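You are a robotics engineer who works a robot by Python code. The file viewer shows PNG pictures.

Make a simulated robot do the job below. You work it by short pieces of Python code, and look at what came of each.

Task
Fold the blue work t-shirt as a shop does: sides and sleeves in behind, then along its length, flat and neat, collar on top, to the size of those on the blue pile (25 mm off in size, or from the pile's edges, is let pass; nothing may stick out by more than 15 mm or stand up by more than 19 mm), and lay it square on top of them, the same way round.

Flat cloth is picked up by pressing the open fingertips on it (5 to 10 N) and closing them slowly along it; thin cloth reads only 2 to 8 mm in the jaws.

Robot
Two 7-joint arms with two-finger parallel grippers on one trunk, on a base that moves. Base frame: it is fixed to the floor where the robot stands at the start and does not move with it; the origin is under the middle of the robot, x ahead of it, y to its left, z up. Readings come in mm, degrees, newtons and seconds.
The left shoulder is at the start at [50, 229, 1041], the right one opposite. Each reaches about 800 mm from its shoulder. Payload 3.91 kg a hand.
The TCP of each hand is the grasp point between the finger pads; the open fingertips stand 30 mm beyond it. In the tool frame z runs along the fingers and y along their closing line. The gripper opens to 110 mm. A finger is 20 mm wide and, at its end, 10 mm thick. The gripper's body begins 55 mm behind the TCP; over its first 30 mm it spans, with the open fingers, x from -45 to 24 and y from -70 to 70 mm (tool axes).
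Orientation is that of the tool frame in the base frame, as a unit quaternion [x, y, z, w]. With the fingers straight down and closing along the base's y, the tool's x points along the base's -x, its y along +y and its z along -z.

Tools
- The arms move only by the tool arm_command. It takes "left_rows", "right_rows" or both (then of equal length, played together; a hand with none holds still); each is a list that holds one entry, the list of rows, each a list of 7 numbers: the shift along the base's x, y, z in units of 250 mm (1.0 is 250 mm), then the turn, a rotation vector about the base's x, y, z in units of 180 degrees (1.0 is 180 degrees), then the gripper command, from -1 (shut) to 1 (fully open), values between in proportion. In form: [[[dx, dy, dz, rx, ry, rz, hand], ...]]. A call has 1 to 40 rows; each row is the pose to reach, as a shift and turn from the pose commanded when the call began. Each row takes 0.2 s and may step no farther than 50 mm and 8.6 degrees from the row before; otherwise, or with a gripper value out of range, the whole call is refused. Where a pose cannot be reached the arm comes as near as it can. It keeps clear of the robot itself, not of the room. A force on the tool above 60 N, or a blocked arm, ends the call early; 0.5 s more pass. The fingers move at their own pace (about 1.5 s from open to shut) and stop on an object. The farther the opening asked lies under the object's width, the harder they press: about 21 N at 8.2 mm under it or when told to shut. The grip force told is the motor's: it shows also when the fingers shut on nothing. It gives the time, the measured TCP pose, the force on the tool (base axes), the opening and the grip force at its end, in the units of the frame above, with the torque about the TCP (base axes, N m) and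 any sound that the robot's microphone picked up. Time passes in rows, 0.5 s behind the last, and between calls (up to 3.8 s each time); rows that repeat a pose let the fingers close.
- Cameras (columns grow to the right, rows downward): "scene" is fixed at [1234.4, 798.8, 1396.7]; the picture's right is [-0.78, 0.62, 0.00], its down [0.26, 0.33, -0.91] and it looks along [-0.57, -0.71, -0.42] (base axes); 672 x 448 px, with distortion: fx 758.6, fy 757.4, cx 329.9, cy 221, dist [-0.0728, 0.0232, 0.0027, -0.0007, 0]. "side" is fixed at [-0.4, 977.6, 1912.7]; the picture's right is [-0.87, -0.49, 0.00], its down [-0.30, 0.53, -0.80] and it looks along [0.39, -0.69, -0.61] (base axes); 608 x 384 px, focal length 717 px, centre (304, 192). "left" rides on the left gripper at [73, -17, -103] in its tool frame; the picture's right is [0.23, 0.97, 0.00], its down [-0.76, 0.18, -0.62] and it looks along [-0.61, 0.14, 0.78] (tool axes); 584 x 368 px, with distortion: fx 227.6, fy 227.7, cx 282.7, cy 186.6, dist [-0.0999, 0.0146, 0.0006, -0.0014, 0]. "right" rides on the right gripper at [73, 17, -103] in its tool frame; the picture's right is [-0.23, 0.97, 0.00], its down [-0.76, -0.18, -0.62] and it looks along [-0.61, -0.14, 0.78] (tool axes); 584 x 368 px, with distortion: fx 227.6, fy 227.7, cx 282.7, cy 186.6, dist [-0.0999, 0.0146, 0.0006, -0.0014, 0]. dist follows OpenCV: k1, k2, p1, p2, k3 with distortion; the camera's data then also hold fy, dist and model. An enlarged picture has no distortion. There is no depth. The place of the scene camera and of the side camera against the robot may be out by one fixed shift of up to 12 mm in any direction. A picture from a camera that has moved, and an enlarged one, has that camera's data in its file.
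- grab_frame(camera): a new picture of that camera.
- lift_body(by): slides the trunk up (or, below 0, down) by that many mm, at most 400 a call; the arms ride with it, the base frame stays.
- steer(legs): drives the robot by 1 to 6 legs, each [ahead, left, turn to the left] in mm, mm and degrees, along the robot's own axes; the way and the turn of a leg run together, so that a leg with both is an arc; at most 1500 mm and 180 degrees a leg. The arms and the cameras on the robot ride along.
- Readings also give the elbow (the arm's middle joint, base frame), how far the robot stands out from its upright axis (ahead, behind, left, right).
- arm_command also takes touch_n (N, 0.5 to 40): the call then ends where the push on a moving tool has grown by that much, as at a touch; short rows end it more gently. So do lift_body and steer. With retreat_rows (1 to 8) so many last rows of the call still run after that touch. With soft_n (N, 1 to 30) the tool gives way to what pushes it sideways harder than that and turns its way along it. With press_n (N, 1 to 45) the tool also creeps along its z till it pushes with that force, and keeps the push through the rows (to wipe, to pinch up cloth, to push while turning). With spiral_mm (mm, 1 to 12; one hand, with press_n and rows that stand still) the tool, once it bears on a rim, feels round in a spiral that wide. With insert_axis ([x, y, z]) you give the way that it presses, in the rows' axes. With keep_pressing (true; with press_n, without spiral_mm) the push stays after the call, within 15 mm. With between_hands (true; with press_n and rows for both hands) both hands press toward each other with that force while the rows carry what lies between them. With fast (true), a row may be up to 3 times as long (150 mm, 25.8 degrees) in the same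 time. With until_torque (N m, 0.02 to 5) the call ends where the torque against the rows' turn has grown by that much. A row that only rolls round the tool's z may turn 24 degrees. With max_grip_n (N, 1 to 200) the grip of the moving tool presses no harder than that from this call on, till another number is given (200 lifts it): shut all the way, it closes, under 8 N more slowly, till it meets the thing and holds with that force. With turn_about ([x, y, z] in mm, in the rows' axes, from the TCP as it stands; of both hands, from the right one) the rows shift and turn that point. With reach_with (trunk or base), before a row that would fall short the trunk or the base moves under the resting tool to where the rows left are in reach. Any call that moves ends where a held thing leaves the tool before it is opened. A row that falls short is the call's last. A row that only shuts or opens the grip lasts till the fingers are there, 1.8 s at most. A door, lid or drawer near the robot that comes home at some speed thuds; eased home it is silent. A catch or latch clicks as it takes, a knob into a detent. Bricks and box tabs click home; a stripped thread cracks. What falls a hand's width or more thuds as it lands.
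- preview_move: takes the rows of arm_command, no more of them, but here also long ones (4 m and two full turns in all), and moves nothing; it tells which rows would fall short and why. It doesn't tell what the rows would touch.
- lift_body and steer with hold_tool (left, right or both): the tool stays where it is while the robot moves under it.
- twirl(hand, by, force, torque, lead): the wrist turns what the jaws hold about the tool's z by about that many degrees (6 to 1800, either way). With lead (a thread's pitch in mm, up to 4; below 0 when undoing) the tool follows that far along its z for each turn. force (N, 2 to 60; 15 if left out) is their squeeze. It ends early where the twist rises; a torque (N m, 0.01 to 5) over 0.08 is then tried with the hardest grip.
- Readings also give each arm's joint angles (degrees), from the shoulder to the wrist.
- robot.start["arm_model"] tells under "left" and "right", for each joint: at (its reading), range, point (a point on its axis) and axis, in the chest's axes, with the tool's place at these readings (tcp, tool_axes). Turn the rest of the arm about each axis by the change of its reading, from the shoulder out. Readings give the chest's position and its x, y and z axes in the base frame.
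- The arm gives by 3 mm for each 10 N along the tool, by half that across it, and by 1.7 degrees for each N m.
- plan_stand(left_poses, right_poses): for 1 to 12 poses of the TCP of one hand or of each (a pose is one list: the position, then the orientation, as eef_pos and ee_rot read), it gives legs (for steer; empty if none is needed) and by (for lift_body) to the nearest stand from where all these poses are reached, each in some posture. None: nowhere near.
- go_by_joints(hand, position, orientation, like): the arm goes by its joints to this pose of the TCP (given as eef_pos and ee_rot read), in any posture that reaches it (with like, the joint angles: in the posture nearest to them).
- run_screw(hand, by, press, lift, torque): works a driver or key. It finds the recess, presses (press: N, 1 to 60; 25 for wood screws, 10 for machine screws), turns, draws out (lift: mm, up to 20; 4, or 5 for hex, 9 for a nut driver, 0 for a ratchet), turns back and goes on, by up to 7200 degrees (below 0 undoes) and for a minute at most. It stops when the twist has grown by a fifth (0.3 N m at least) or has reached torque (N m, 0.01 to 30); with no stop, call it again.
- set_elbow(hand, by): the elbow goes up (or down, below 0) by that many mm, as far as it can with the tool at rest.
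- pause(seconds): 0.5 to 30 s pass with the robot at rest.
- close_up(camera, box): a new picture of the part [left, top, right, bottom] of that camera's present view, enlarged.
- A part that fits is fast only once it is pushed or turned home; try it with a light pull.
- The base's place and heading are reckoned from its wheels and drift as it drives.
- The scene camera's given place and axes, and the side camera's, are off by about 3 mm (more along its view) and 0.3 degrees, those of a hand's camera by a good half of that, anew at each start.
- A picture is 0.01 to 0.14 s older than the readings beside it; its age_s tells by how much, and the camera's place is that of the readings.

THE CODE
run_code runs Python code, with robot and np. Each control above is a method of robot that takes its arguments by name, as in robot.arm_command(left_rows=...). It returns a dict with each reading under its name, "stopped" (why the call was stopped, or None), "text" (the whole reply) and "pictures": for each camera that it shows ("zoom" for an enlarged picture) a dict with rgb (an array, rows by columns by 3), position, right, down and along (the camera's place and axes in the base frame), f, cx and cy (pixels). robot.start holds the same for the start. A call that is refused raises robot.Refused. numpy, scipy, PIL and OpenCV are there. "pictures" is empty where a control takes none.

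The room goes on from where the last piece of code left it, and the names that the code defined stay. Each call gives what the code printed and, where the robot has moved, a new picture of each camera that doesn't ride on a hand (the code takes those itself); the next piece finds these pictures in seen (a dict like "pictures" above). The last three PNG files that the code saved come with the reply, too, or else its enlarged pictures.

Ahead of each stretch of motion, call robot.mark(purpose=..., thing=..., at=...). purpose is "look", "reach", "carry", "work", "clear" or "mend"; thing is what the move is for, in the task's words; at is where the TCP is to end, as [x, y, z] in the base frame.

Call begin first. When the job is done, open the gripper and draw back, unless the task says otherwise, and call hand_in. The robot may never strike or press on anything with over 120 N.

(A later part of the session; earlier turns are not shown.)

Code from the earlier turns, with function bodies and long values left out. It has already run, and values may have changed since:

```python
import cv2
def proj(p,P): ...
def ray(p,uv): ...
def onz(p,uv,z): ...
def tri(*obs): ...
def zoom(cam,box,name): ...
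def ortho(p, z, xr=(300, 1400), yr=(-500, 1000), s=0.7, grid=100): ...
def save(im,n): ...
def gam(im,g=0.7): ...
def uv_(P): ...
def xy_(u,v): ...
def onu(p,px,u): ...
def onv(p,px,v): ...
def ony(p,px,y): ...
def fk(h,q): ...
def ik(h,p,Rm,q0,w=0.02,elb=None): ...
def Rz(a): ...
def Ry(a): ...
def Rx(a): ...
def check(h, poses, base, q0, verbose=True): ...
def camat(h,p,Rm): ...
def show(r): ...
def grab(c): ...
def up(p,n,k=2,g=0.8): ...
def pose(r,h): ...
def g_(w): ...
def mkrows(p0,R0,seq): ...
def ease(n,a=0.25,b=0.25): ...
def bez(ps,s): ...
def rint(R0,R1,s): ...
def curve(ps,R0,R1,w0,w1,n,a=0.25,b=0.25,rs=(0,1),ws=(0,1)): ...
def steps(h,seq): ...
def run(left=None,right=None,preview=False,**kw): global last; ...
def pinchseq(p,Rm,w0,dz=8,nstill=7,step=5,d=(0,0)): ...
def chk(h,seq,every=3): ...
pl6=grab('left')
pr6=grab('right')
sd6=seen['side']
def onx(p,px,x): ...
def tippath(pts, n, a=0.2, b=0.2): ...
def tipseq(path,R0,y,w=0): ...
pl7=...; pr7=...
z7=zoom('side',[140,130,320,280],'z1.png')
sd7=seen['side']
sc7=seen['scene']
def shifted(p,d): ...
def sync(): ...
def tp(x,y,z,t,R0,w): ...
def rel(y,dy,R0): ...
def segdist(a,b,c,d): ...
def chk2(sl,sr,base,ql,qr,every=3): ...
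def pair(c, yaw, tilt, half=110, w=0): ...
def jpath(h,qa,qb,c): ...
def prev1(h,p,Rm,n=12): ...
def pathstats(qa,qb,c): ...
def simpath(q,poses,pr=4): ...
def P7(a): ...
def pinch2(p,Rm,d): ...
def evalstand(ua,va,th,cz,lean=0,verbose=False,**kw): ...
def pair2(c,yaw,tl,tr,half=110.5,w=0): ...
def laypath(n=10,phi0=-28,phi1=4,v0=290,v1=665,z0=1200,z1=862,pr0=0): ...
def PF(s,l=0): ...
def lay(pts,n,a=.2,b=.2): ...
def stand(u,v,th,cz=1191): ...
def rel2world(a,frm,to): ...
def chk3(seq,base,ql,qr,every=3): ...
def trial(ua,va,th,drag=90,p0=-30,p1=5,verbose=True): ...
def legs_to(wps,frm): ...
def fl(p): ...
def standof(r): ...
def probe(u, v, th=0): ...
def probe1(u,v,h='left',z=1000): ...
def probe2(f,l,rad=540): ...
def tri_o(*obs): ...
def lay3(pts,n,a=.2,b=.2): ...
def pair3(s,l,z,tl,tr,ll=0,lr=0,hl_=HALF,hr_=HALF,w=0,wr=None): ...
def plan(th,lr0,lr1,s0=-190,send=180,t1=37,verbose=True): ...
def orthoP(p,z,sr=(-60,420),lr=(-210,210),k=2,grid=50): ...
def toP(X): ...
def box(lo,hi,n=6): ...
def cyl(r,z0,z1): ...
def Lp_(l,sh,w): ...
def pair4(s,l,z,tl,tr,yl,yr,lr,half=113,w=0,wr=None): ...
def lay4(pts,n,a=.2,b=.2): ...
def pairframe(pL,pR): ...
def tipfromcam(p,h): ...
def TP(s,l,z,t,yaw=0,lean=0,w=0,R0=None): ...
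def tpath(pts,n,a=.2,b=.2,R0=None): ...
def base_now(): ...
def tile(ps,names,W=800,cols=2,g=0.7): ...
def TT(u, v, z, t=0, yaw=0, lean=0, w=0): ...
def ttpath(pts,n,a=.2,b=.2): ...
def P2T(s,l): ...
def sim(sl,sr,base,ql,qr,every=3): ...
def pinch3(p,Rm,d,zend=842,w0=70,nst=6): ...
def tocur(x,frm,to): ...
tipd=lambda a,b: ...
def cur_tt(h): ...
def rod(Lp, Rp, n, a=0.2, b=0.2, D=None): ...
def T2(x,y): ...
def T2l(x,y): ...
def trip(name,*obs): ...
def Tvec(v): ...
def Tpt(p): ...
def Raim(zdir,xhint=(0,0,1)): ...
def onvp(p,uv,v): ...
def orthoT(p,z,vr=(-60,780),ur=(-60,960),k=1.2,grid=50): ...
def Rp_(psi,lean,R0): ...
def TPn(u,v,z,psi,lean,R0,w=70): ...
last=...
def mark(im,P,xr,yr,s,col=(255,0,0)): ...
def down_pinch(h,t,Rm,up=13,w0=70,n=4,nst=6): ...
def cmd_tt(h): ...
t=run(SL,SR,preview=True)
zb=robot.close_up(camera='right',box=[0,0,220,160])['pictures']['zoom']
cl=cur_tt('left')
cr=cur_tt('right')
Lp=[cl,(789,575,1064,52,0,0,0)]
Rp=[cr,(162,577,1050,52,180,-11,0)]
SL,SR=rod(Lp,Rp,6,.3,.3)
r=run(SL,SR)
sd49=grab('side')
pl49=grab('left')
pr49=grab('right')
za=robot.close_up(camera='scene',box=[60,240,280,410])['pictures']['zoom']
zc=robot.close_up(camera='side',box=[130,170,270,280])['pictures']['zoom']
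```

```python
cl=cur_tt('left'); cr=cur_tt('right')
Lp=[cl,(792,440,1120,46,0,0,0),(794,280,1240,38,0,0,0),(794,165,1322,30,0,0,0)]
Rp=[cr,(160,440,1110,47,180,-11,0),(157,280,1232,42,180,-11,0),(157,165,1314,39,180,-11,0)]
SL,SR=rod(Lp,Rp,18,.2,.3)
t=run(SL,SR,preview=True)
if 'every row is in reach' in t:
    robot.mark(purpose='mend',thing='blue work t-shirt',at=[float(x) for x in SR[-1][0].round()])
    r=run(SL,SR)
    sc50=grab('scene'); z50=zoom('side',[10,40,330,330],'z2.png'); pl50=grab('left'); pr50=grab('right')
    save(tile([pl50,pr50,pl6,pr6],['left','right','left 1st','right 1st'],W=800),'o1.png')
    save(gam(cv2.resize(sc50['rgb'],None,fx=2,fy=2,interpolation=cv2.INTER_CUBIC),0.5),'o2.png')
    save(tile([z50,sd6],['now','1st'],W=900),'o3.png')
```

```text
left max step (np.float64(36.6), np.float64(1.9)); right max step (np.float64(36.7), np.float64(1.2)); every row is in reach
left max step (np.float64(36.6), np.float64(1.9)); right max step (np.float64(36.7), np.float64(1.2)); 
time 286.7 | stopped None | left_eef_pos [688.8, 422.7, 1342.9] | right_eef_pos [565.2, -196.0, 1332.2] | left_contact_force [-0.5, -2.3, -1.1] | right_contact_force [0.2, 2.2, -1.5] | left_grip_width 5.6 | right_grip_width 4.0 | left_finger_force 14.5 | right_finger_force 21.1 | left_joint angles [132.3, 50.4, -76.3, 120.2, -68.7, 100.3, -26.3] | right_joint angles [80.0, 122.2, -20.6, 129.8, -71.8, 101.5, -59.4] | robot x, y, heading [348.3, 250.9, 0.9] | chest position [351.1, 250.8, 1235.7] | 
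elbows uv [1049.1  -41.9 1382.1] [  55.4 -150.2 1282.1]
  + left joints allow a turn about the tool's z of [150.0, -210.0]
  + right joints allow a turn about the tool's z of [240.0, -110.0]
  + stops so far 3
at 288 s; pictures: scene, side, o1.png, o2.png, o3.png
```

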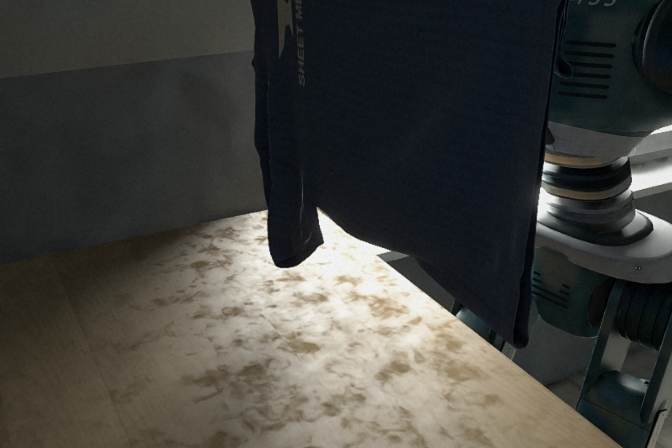

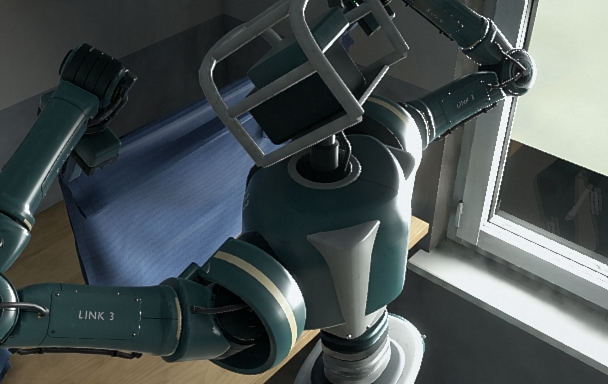

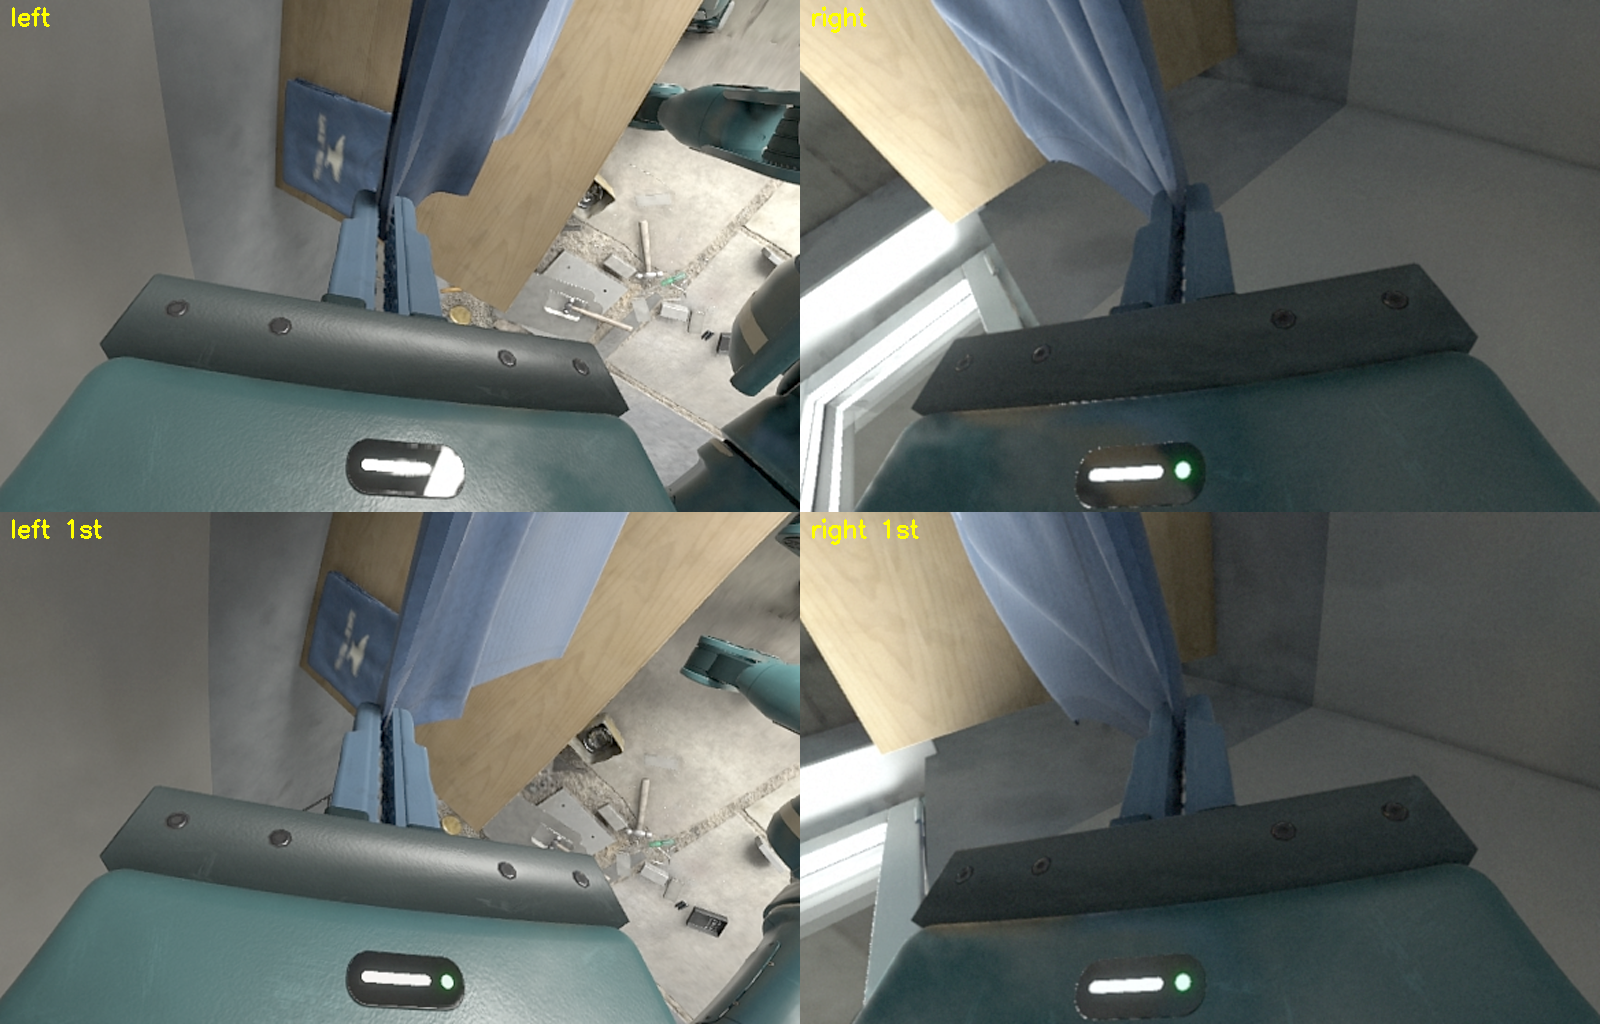

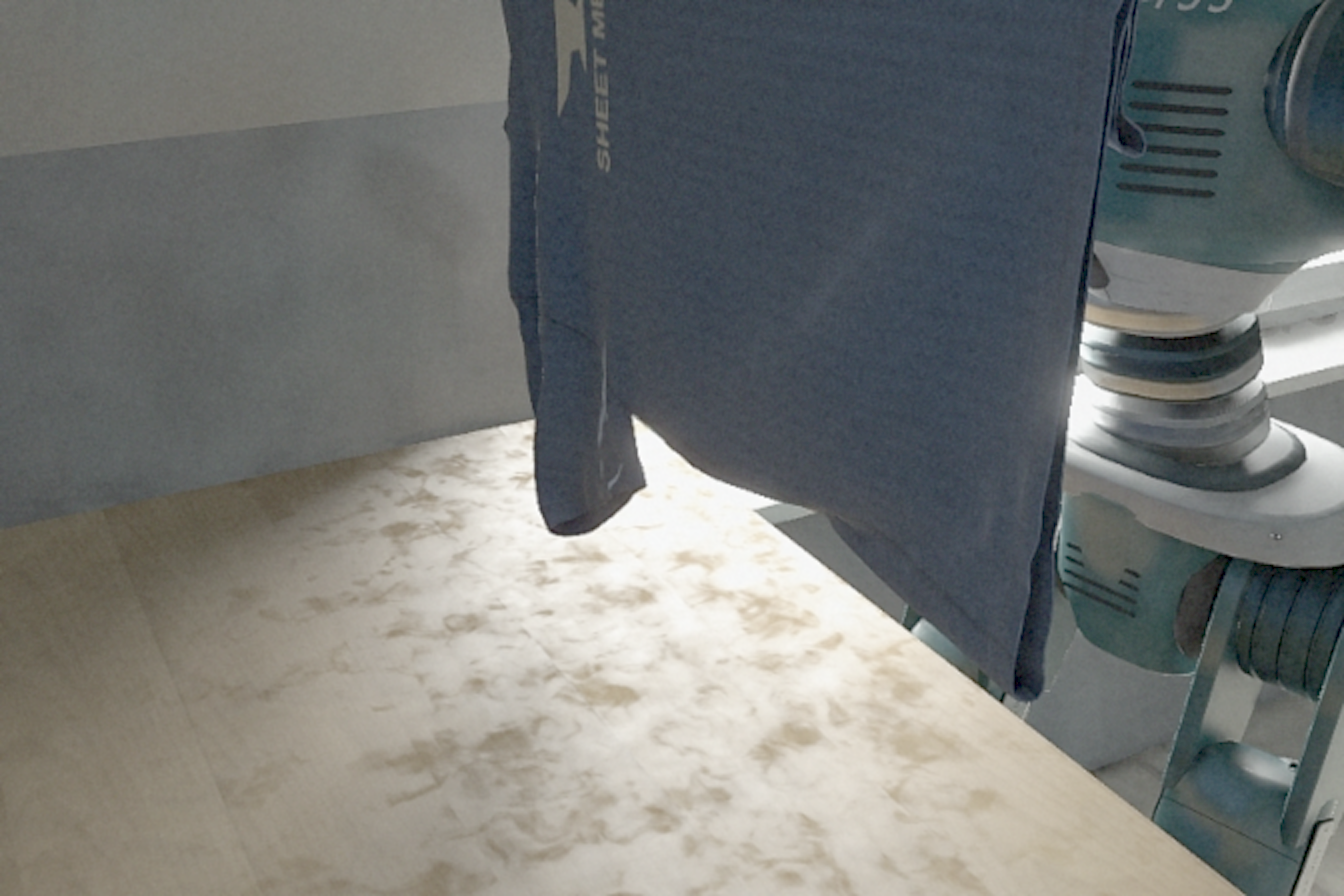

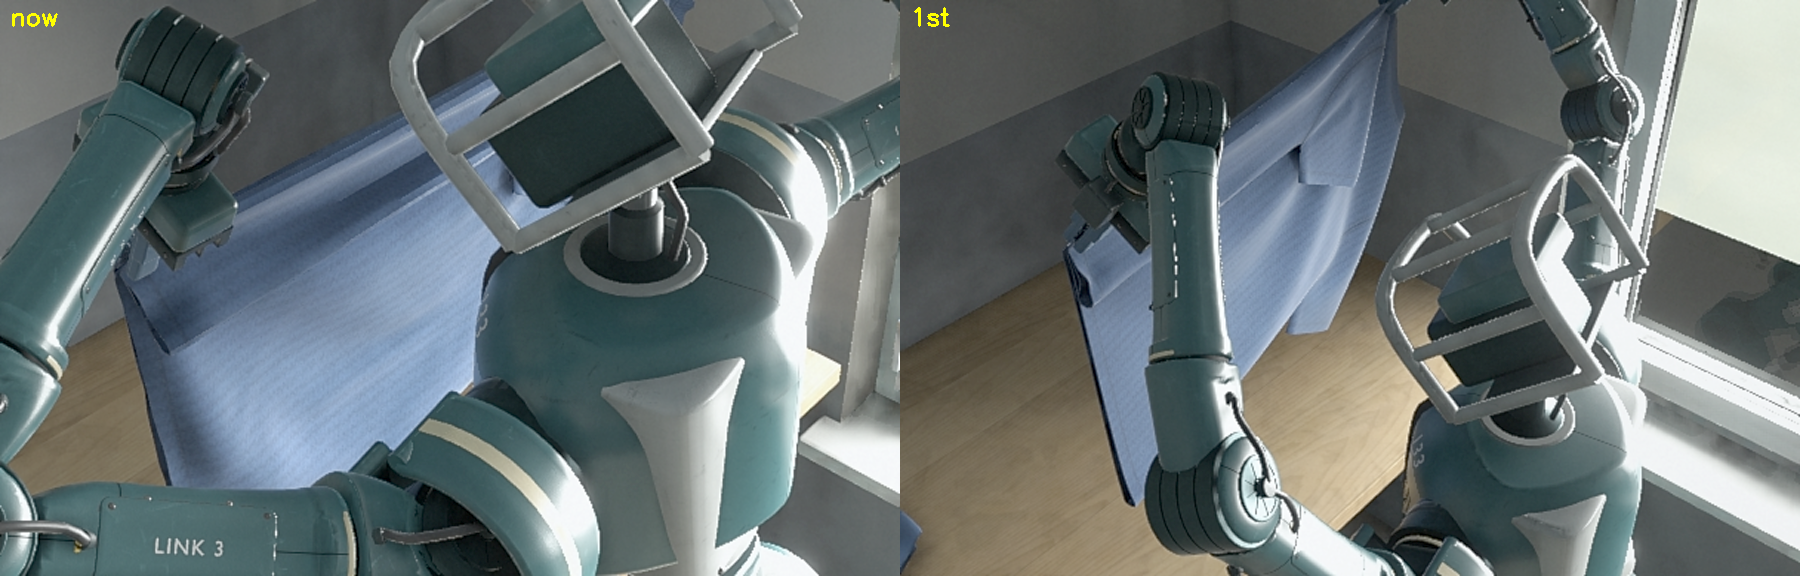

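```python
cl=cur_tt('left'); cr=cur_tt('right')
Lp=[cl,(796,180,1290,31,0,0,0),(797,330,1175,41,0,0,0),(797,490,1074,48,0,0,0),(797,560,1064,51,0,0,0)]
Rp=[cr,(155,180,1280,39,180,-11,0),(155,330,1163,44,180,-11,0),(155,490,1060,49,180,-11,0),(155,560,1050,51,180,-11,0)]
SL,SR=rod(Lp,Rp,26,.15,.2)
t=run(SL,SR,preview=True)
if 'every row is in reach' in t:
    robot.mark(purpose='work',thing='blue work t-shirt',at=[float(x) for x in SR[-1][0].round()])
    r=run(SL,SR)
    for h in('left','right'):
        p,Rm=pose(r,h); print(h,'tips',uv_(p+30*Rm[:,2]))
    sc51=grab('scene'); sd51=grab('side'); pl51=grab('left'); pr51=grab('right')
    za=robot.close_up(camera='scene',box=[60,240,280,410])['pictures']['zoom']
    zc=robot.close_up(camera='side',box=[130,170,270,280])['pictures']['zoom']
    save(tile([za,zc,pl51,pr51],['scene','side','left','right'],W=900,g=0.6),'o1.png')
    save(gam(orthoT(sd51,802),0.7),'o2.png')
```

```text
left max step (np.float64(23.6), np.float64(1.4)); right max step (np.float64(23.8), np.float64(0.8)); every row is in reach
left max step (np.float64(23.6), np.float64(1.4)); right max step (np.float64(23.8), np.float64(0.8)); 
time 293.6 | stopped None | left_eef_pos [1069.6, 351.7, 1077.6] | right_eef_pos [948.9, -272.2, 1064.0] | left_contact_force [-0.5, -2.9, -1.3] | right_contact_force [-0.1, 2.3, -1.5] | left_grip_width 5.6 | right_grip_width 4.0 | left_finger_force 14.1 | right_finger_force 21.3 | left_joint angles [90.0, 19.5, -97.3, 63.7, -123.0, 44.1, -39.9] | right_joint angles [65.4, 71.4, -67.7, 86.0, -136.5, 50.8, -45.4] | robot x, y, heading [348.3, 250.9, 0.9] | chest position [351.3, 250.5, 1235.4] | 
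elbows uv [ 939.3  127.8 1232. ] [  87.7  111.4 1194. ]
  + left joints allow a turn about the tool's z of [150.0, -240.0]
  + right joints allow a turn about the tool's z of [260.0, -130.0]
  + stops so far 3
left tips [ 796.5  559.7 1058.4]
right tips [ 155.6  559.  1045.4]
at 294 s; pictures: scene, side, o1.png, o2.png
```

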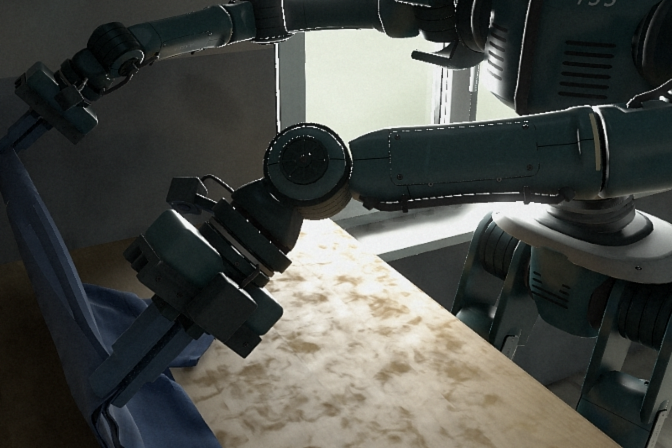

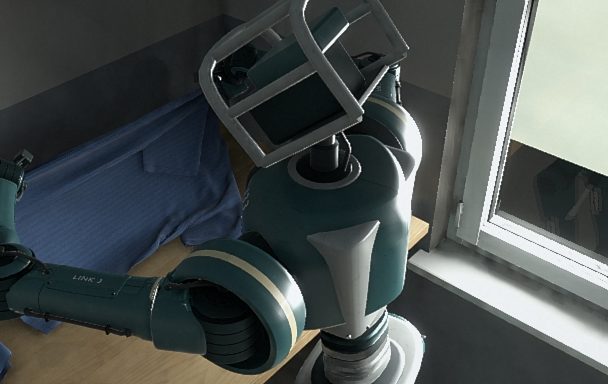

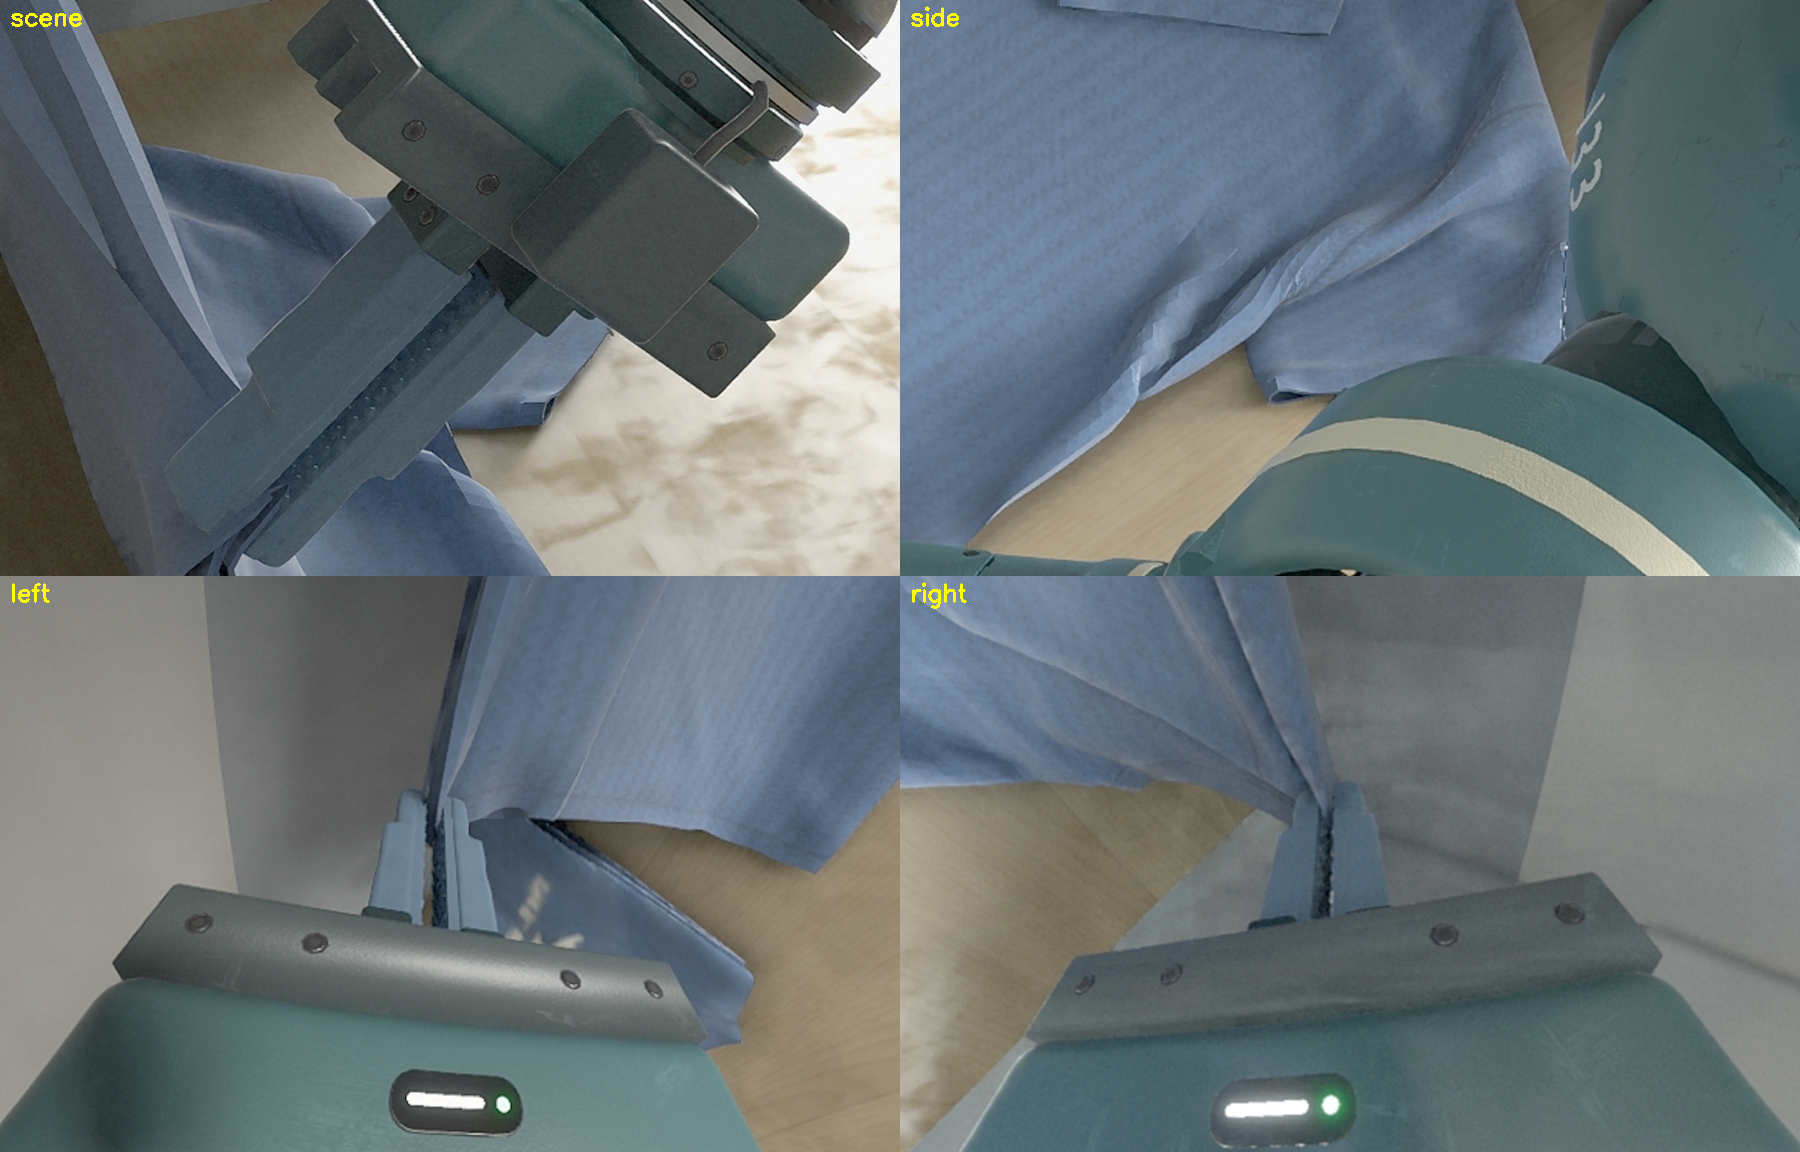

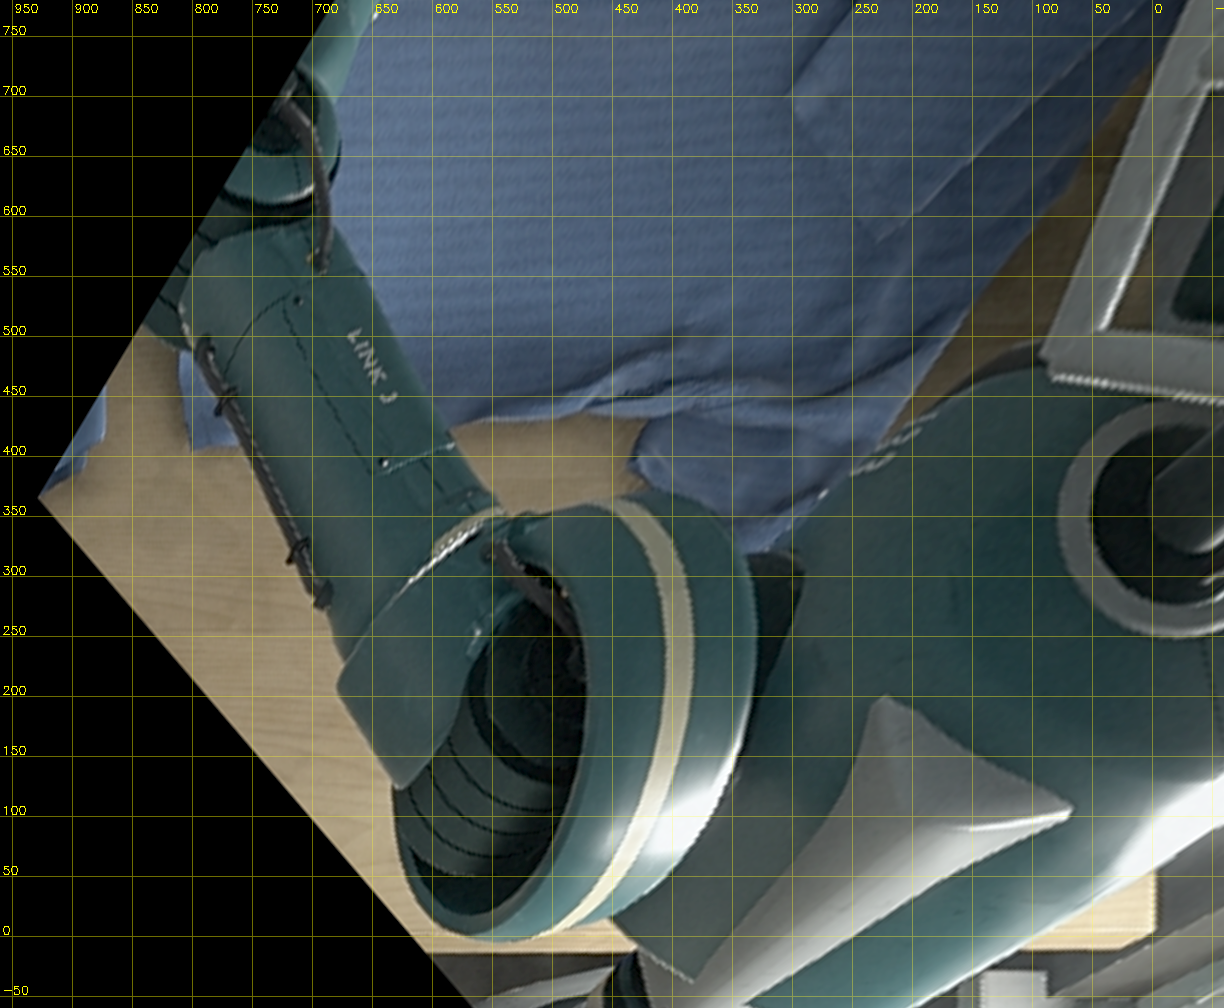

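```python
import inspect
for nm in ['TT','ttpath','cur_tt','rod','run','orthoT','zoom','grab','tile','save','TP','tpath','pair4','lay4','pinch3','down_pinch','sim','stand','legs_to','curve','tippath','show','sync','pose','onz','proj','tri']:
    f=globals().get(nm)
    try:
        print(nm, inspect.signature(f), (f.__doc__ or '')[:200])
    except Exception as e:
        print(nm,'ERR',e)
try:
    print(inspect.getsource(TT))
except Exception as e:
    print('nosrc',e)
print(cur_tt('left'),cur_tt('right'))
ps=grab('scene'); pd=grab('side')
print(type(ps))
```

```text
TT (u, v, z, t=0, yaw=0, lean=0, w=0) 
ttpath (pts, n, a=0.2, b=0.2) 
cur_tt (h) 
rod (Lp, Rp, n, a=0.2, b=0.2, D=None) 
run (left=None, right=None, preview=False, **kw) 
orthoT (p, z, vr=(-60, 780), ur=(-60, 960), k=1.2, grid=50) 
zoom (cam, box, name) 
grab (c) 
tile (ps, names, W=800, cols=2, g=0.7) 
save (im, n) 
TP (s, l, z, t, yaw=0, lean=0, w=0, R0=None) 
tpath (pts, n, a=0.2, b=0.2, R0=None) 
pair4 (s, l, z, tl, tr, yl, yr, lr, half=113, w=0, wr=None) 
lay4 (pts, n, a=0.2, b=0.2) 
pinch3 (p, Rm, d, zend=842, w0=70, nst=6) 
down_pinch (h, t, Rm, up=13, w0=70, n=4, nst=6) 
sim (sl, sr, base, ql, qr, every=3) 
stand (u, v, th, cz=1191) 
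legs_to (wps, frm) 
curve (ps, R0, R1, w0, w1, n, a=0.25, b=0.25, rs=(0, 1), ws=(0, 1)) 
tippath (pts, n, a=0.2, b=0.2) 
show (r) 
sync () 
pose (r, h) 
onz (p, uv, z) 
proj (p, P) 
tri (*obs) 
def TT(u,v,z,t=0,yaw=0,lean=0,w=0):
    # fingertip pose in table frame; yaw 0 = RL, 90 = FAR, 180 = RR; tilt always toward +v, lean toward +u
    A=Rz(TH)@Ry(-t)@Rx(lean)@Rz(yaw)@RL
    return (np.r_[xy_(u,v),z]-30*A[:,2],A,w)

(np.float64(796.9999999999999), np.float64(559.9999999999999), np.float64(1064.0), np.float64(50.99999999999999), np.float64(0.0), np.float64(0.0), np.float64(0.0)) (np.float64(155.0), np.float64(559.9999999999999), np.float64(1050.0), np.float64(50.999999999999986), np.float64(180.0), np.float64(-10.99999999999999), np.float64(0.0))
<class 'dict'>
at 294 s; pictures: none, as the robot has not moved
```

```python
save(ps['rgb'],'sc.png'); save(pd['rgb'],'sd.png')
```

```text
at 294 s; pictures: sc.png, sd.png
```

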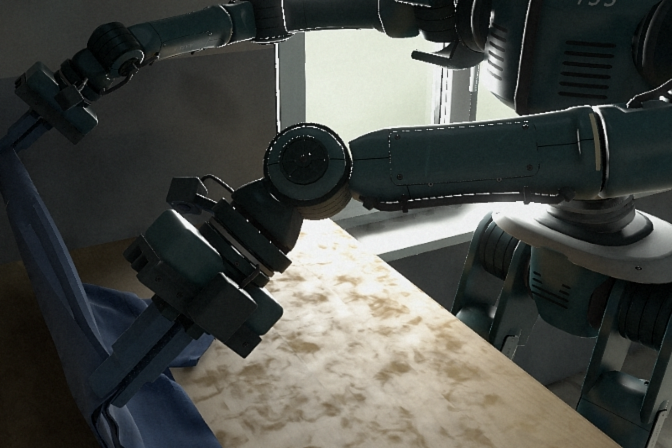

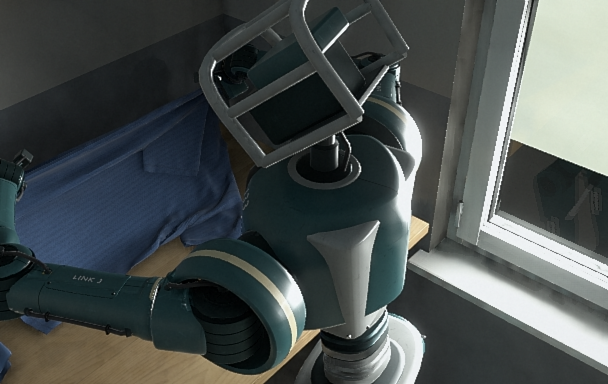

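```python
z=robot.close_up(camera='side',box=[0,60,300,360])['pictures']['zoom']
save(gam(z['rgb'],0.65),'a.png')
pl=grab('left'); pr=grab('right')
save(tile([pl,pr],['left','right'],W=800,g=0.55),'b.png')
save(gam(orthoT(z,799,vr=(200,780),ur=(0,900),k=1.2),0.65),'c.png')
```

```text
at 294 s; pictures: a.png, b.png, c.png
```

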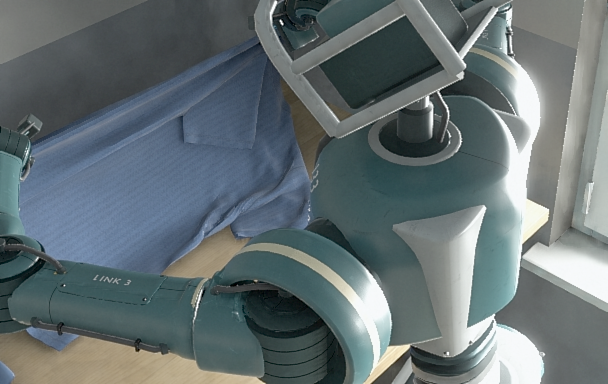

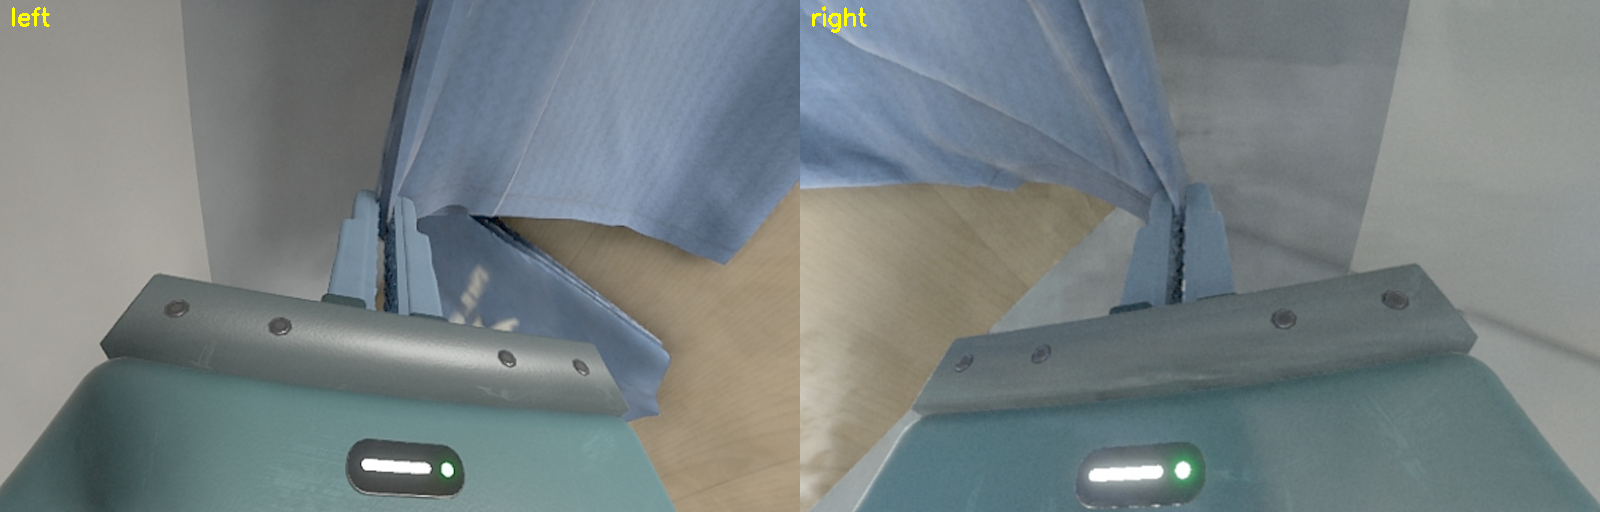

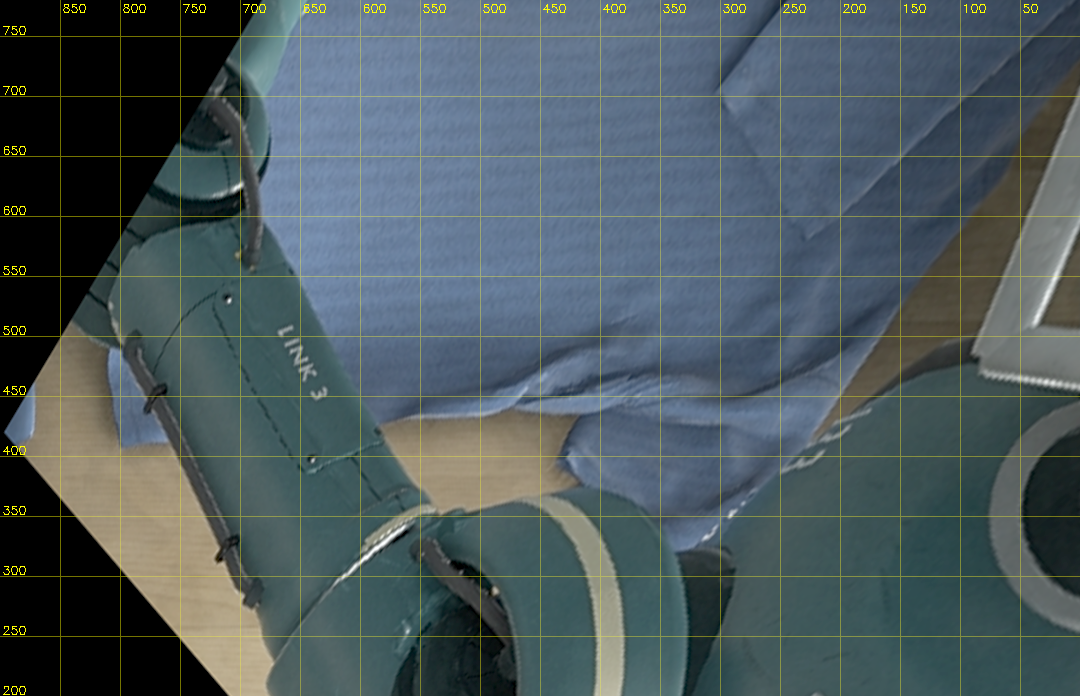

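```python
Lp=[(797,560,1064,51,0,0,0),(797,425,946,42,0,0,0),(797,292,838,30,0,0,0),(797,282,829,29,0,0,0)]
Rp=[(155,560,1050,51,180,-11,0),(156,431,939,42,180,-6,0),(157,304,837,30,180,-1,0),(157,295,829,29,180,0,0)]
sl,sr=rod(Lp,Rp,18,.2,.3)
print(base_now(), last['left_joint angles'], last['right_joint angles'])
sim(sl,sr,base_now(),np.array(last['left_joint angles'],float),np.array(last['right_joint angles'],float),3)
run(sl,sr,preview=True)
```

```text
(351.3, 250.5, 0.9, 1235.4) [90.0, 19.5, -97.3, 63.7, -123.0, 44.1, -39.9] [65.4, 71.4, -67.7, 86.0, -136.5, 50.8, -45.4]
 2 L [ 797.  512. 1061.] [  89.   23.  -98.   72. -128.   46.  -34.] e0 el [ 958.  117. 1228.] | R [ 160.  514. 1048.] [  63.   75.  -69.   91. -137.   50.  -42.] e0 el [  78.   95. 1197.] gap 603
 5 L [ 797.  454. 1010.] [  86.   30. -100.   86. -134.   49.  -26.] e0 el [ 988.   95. 1210.] | R [ 160.  457. 1000.] [  57.   82.  -72.  100. -138.   45.  -35.] e0 el [  60.   61. 1208.] gap 590
 8 L [797. 394. 959.] [  81.   35. -103.   96. -140.   52.  -19.] e0 el [1008.   75. 1191.] | R [159. 400. 952.] [  51.   88.  -77.  107. -141.   40.  -29.] e0 el [  50.   35. 1221.] gap 569
11 L [797. 333. 910.] [  77.   39. -105.  104. -143.   55.  -15.] e0 el [1023.   56. 1173.] | R [159. 342. 906.] [  46.   92.  -82.  111. -145.   35.  -24.] e0 el [  45.   18. 1231.] gap 555
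14 L [797. 283. 870.] [  73.   41. -108.  108. -146.   56.  -12.] e0 el [1029.   42. 1157.] | R [158. 295. 868.] [  42.   93.  -87.  112. -148.   30.  -20.] e0 el [  44.   11. 1235.] gap 549
17 L [797. 267. 855.] [  71.   42. -109.  109. -147.   56.  -11.] e0 el [1031.   37. 1151.] | R [157. 280. 855.] [  41.   94.  -88.  112. -148.   28.  -20.] e0 el [  43.   10. 1236.] gap 548
left max step (np.float64(26.2), np.float64(2.0)); right max step (np.float64(24.9), np.float64(2.1)); every row is in reach
at 294 s; pictures: scene, side
```

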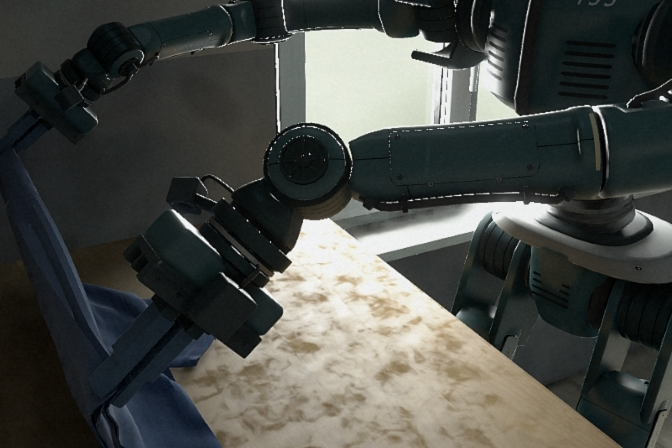

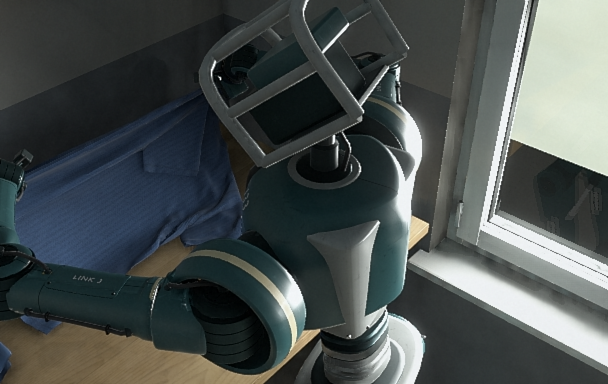

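```python
robot.mark(purpose='work',thing='blue work t-shirt: fold sides and sleeves in behind',at=[float(x) for x in sl[-1][0]])
r=run(sl,sr)
for h in('left','right'):
    p,Rm=pose(r,h); print(h,uv_(p+30*Rm[:,2]))
z=robot.close_up(camera='side',box=[0,100,330,384])['pictures']['zoom']
save(gam(orthoT(z,803,vr=(150,700),ur=(0,900),k=1.2),0.65),'c.png')
pl=grab('left'); pr=grab('right')
save(tile([pl,pr],['left','right'],W=800,g=0.55),'b.png')
```

```text
left max step (np.float64(26.2), np.float64(2.0)); right max step (np.float64(24.9), np.float64(2.1)); 
time 298.3 | stopped None | left_eef_pos [805.6, 403.4, 850.7] | right_eef_pos [696.4, -227.6, 850.6] | left_contact_force [-0.3, -2.6, -0.8] | right_contact_force [0.5, 1.6, -0.9] | left_grip_width 5.5 | right_grip_width 4.0 | left_finger_force 14.2 | right_finger_force 20.9 | left_joint angles [71.4, 41.2, -109.8, 108.2, -146.6, 55.9, -11.1] | right_joint angles [36.5, 93.0, -84.5, 111.2, -149.5, 27.0, -18.4] | robot x, y, heading [348.3, 250.9, 0.9] | chest position [351.3, 250.6, 1235.8] | 
elbows uv [1029.1   40.3 1151.1] [  44.3   12.8 1233.9]
  + left joints allow a turn about the tool's z of [190.0, -230.0]
  + right joints allow a turn about the tool's z of [190.0, -150.0]
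  + stops so far 3
left [797.5 282.  824.3]
right [157.2 294.3 824.4]
at 299 s; pictures: scene, side, c.png, b.png
```

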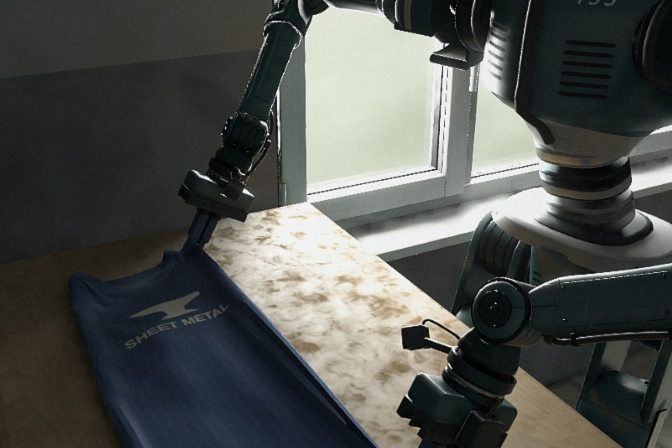

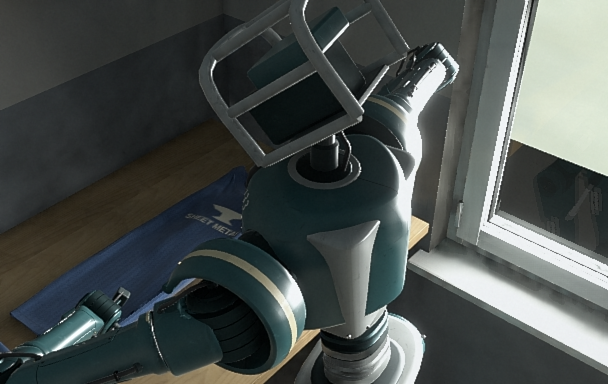

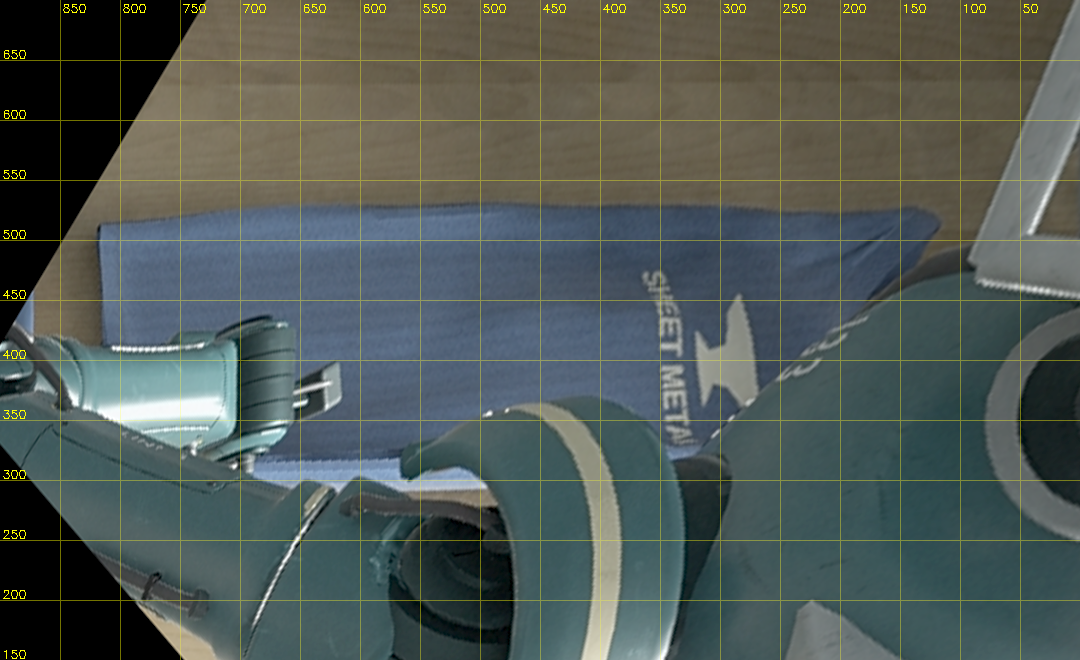

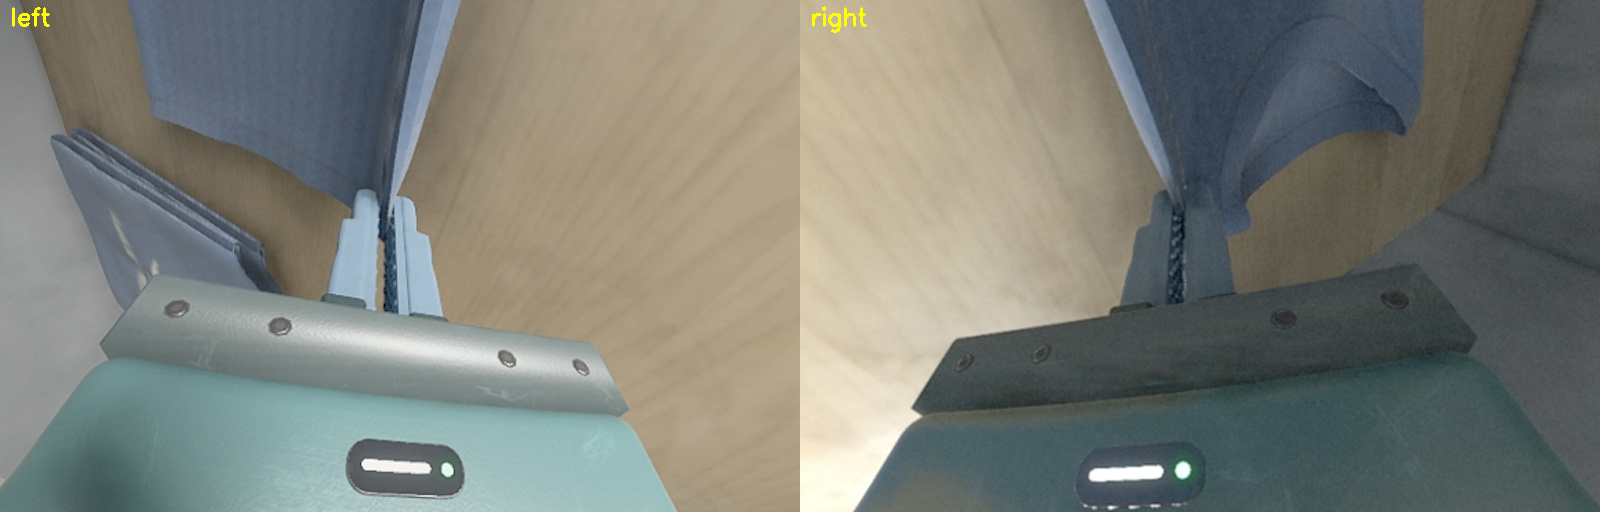

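```python
z1=robot.close_up(camera='scene',box=[40,215,390,448])['pictures']['zoom']
save(cv2.resize(gam(z1['rgb'],0.5),None,fx=1.8,fy=1.8,interpolation=cv2.INTER_CUBIC),'a.png')
save(gam(orthoT(z1,805,vr=(200,620),ur=(50,750),k=1.6),0.5),'b.png')
z2=robot.close_up(camera='side',box=[0,150,270,350])['pictures']['zoom']
save(cv2.resize(gam(z2['rgb'],0.6),None,fx=2,fy=2,interpolation=cv2.INTER_CUBIC),'c.png')
```

```text
at 299 s; pictures: a.png, b.png, c.png
```

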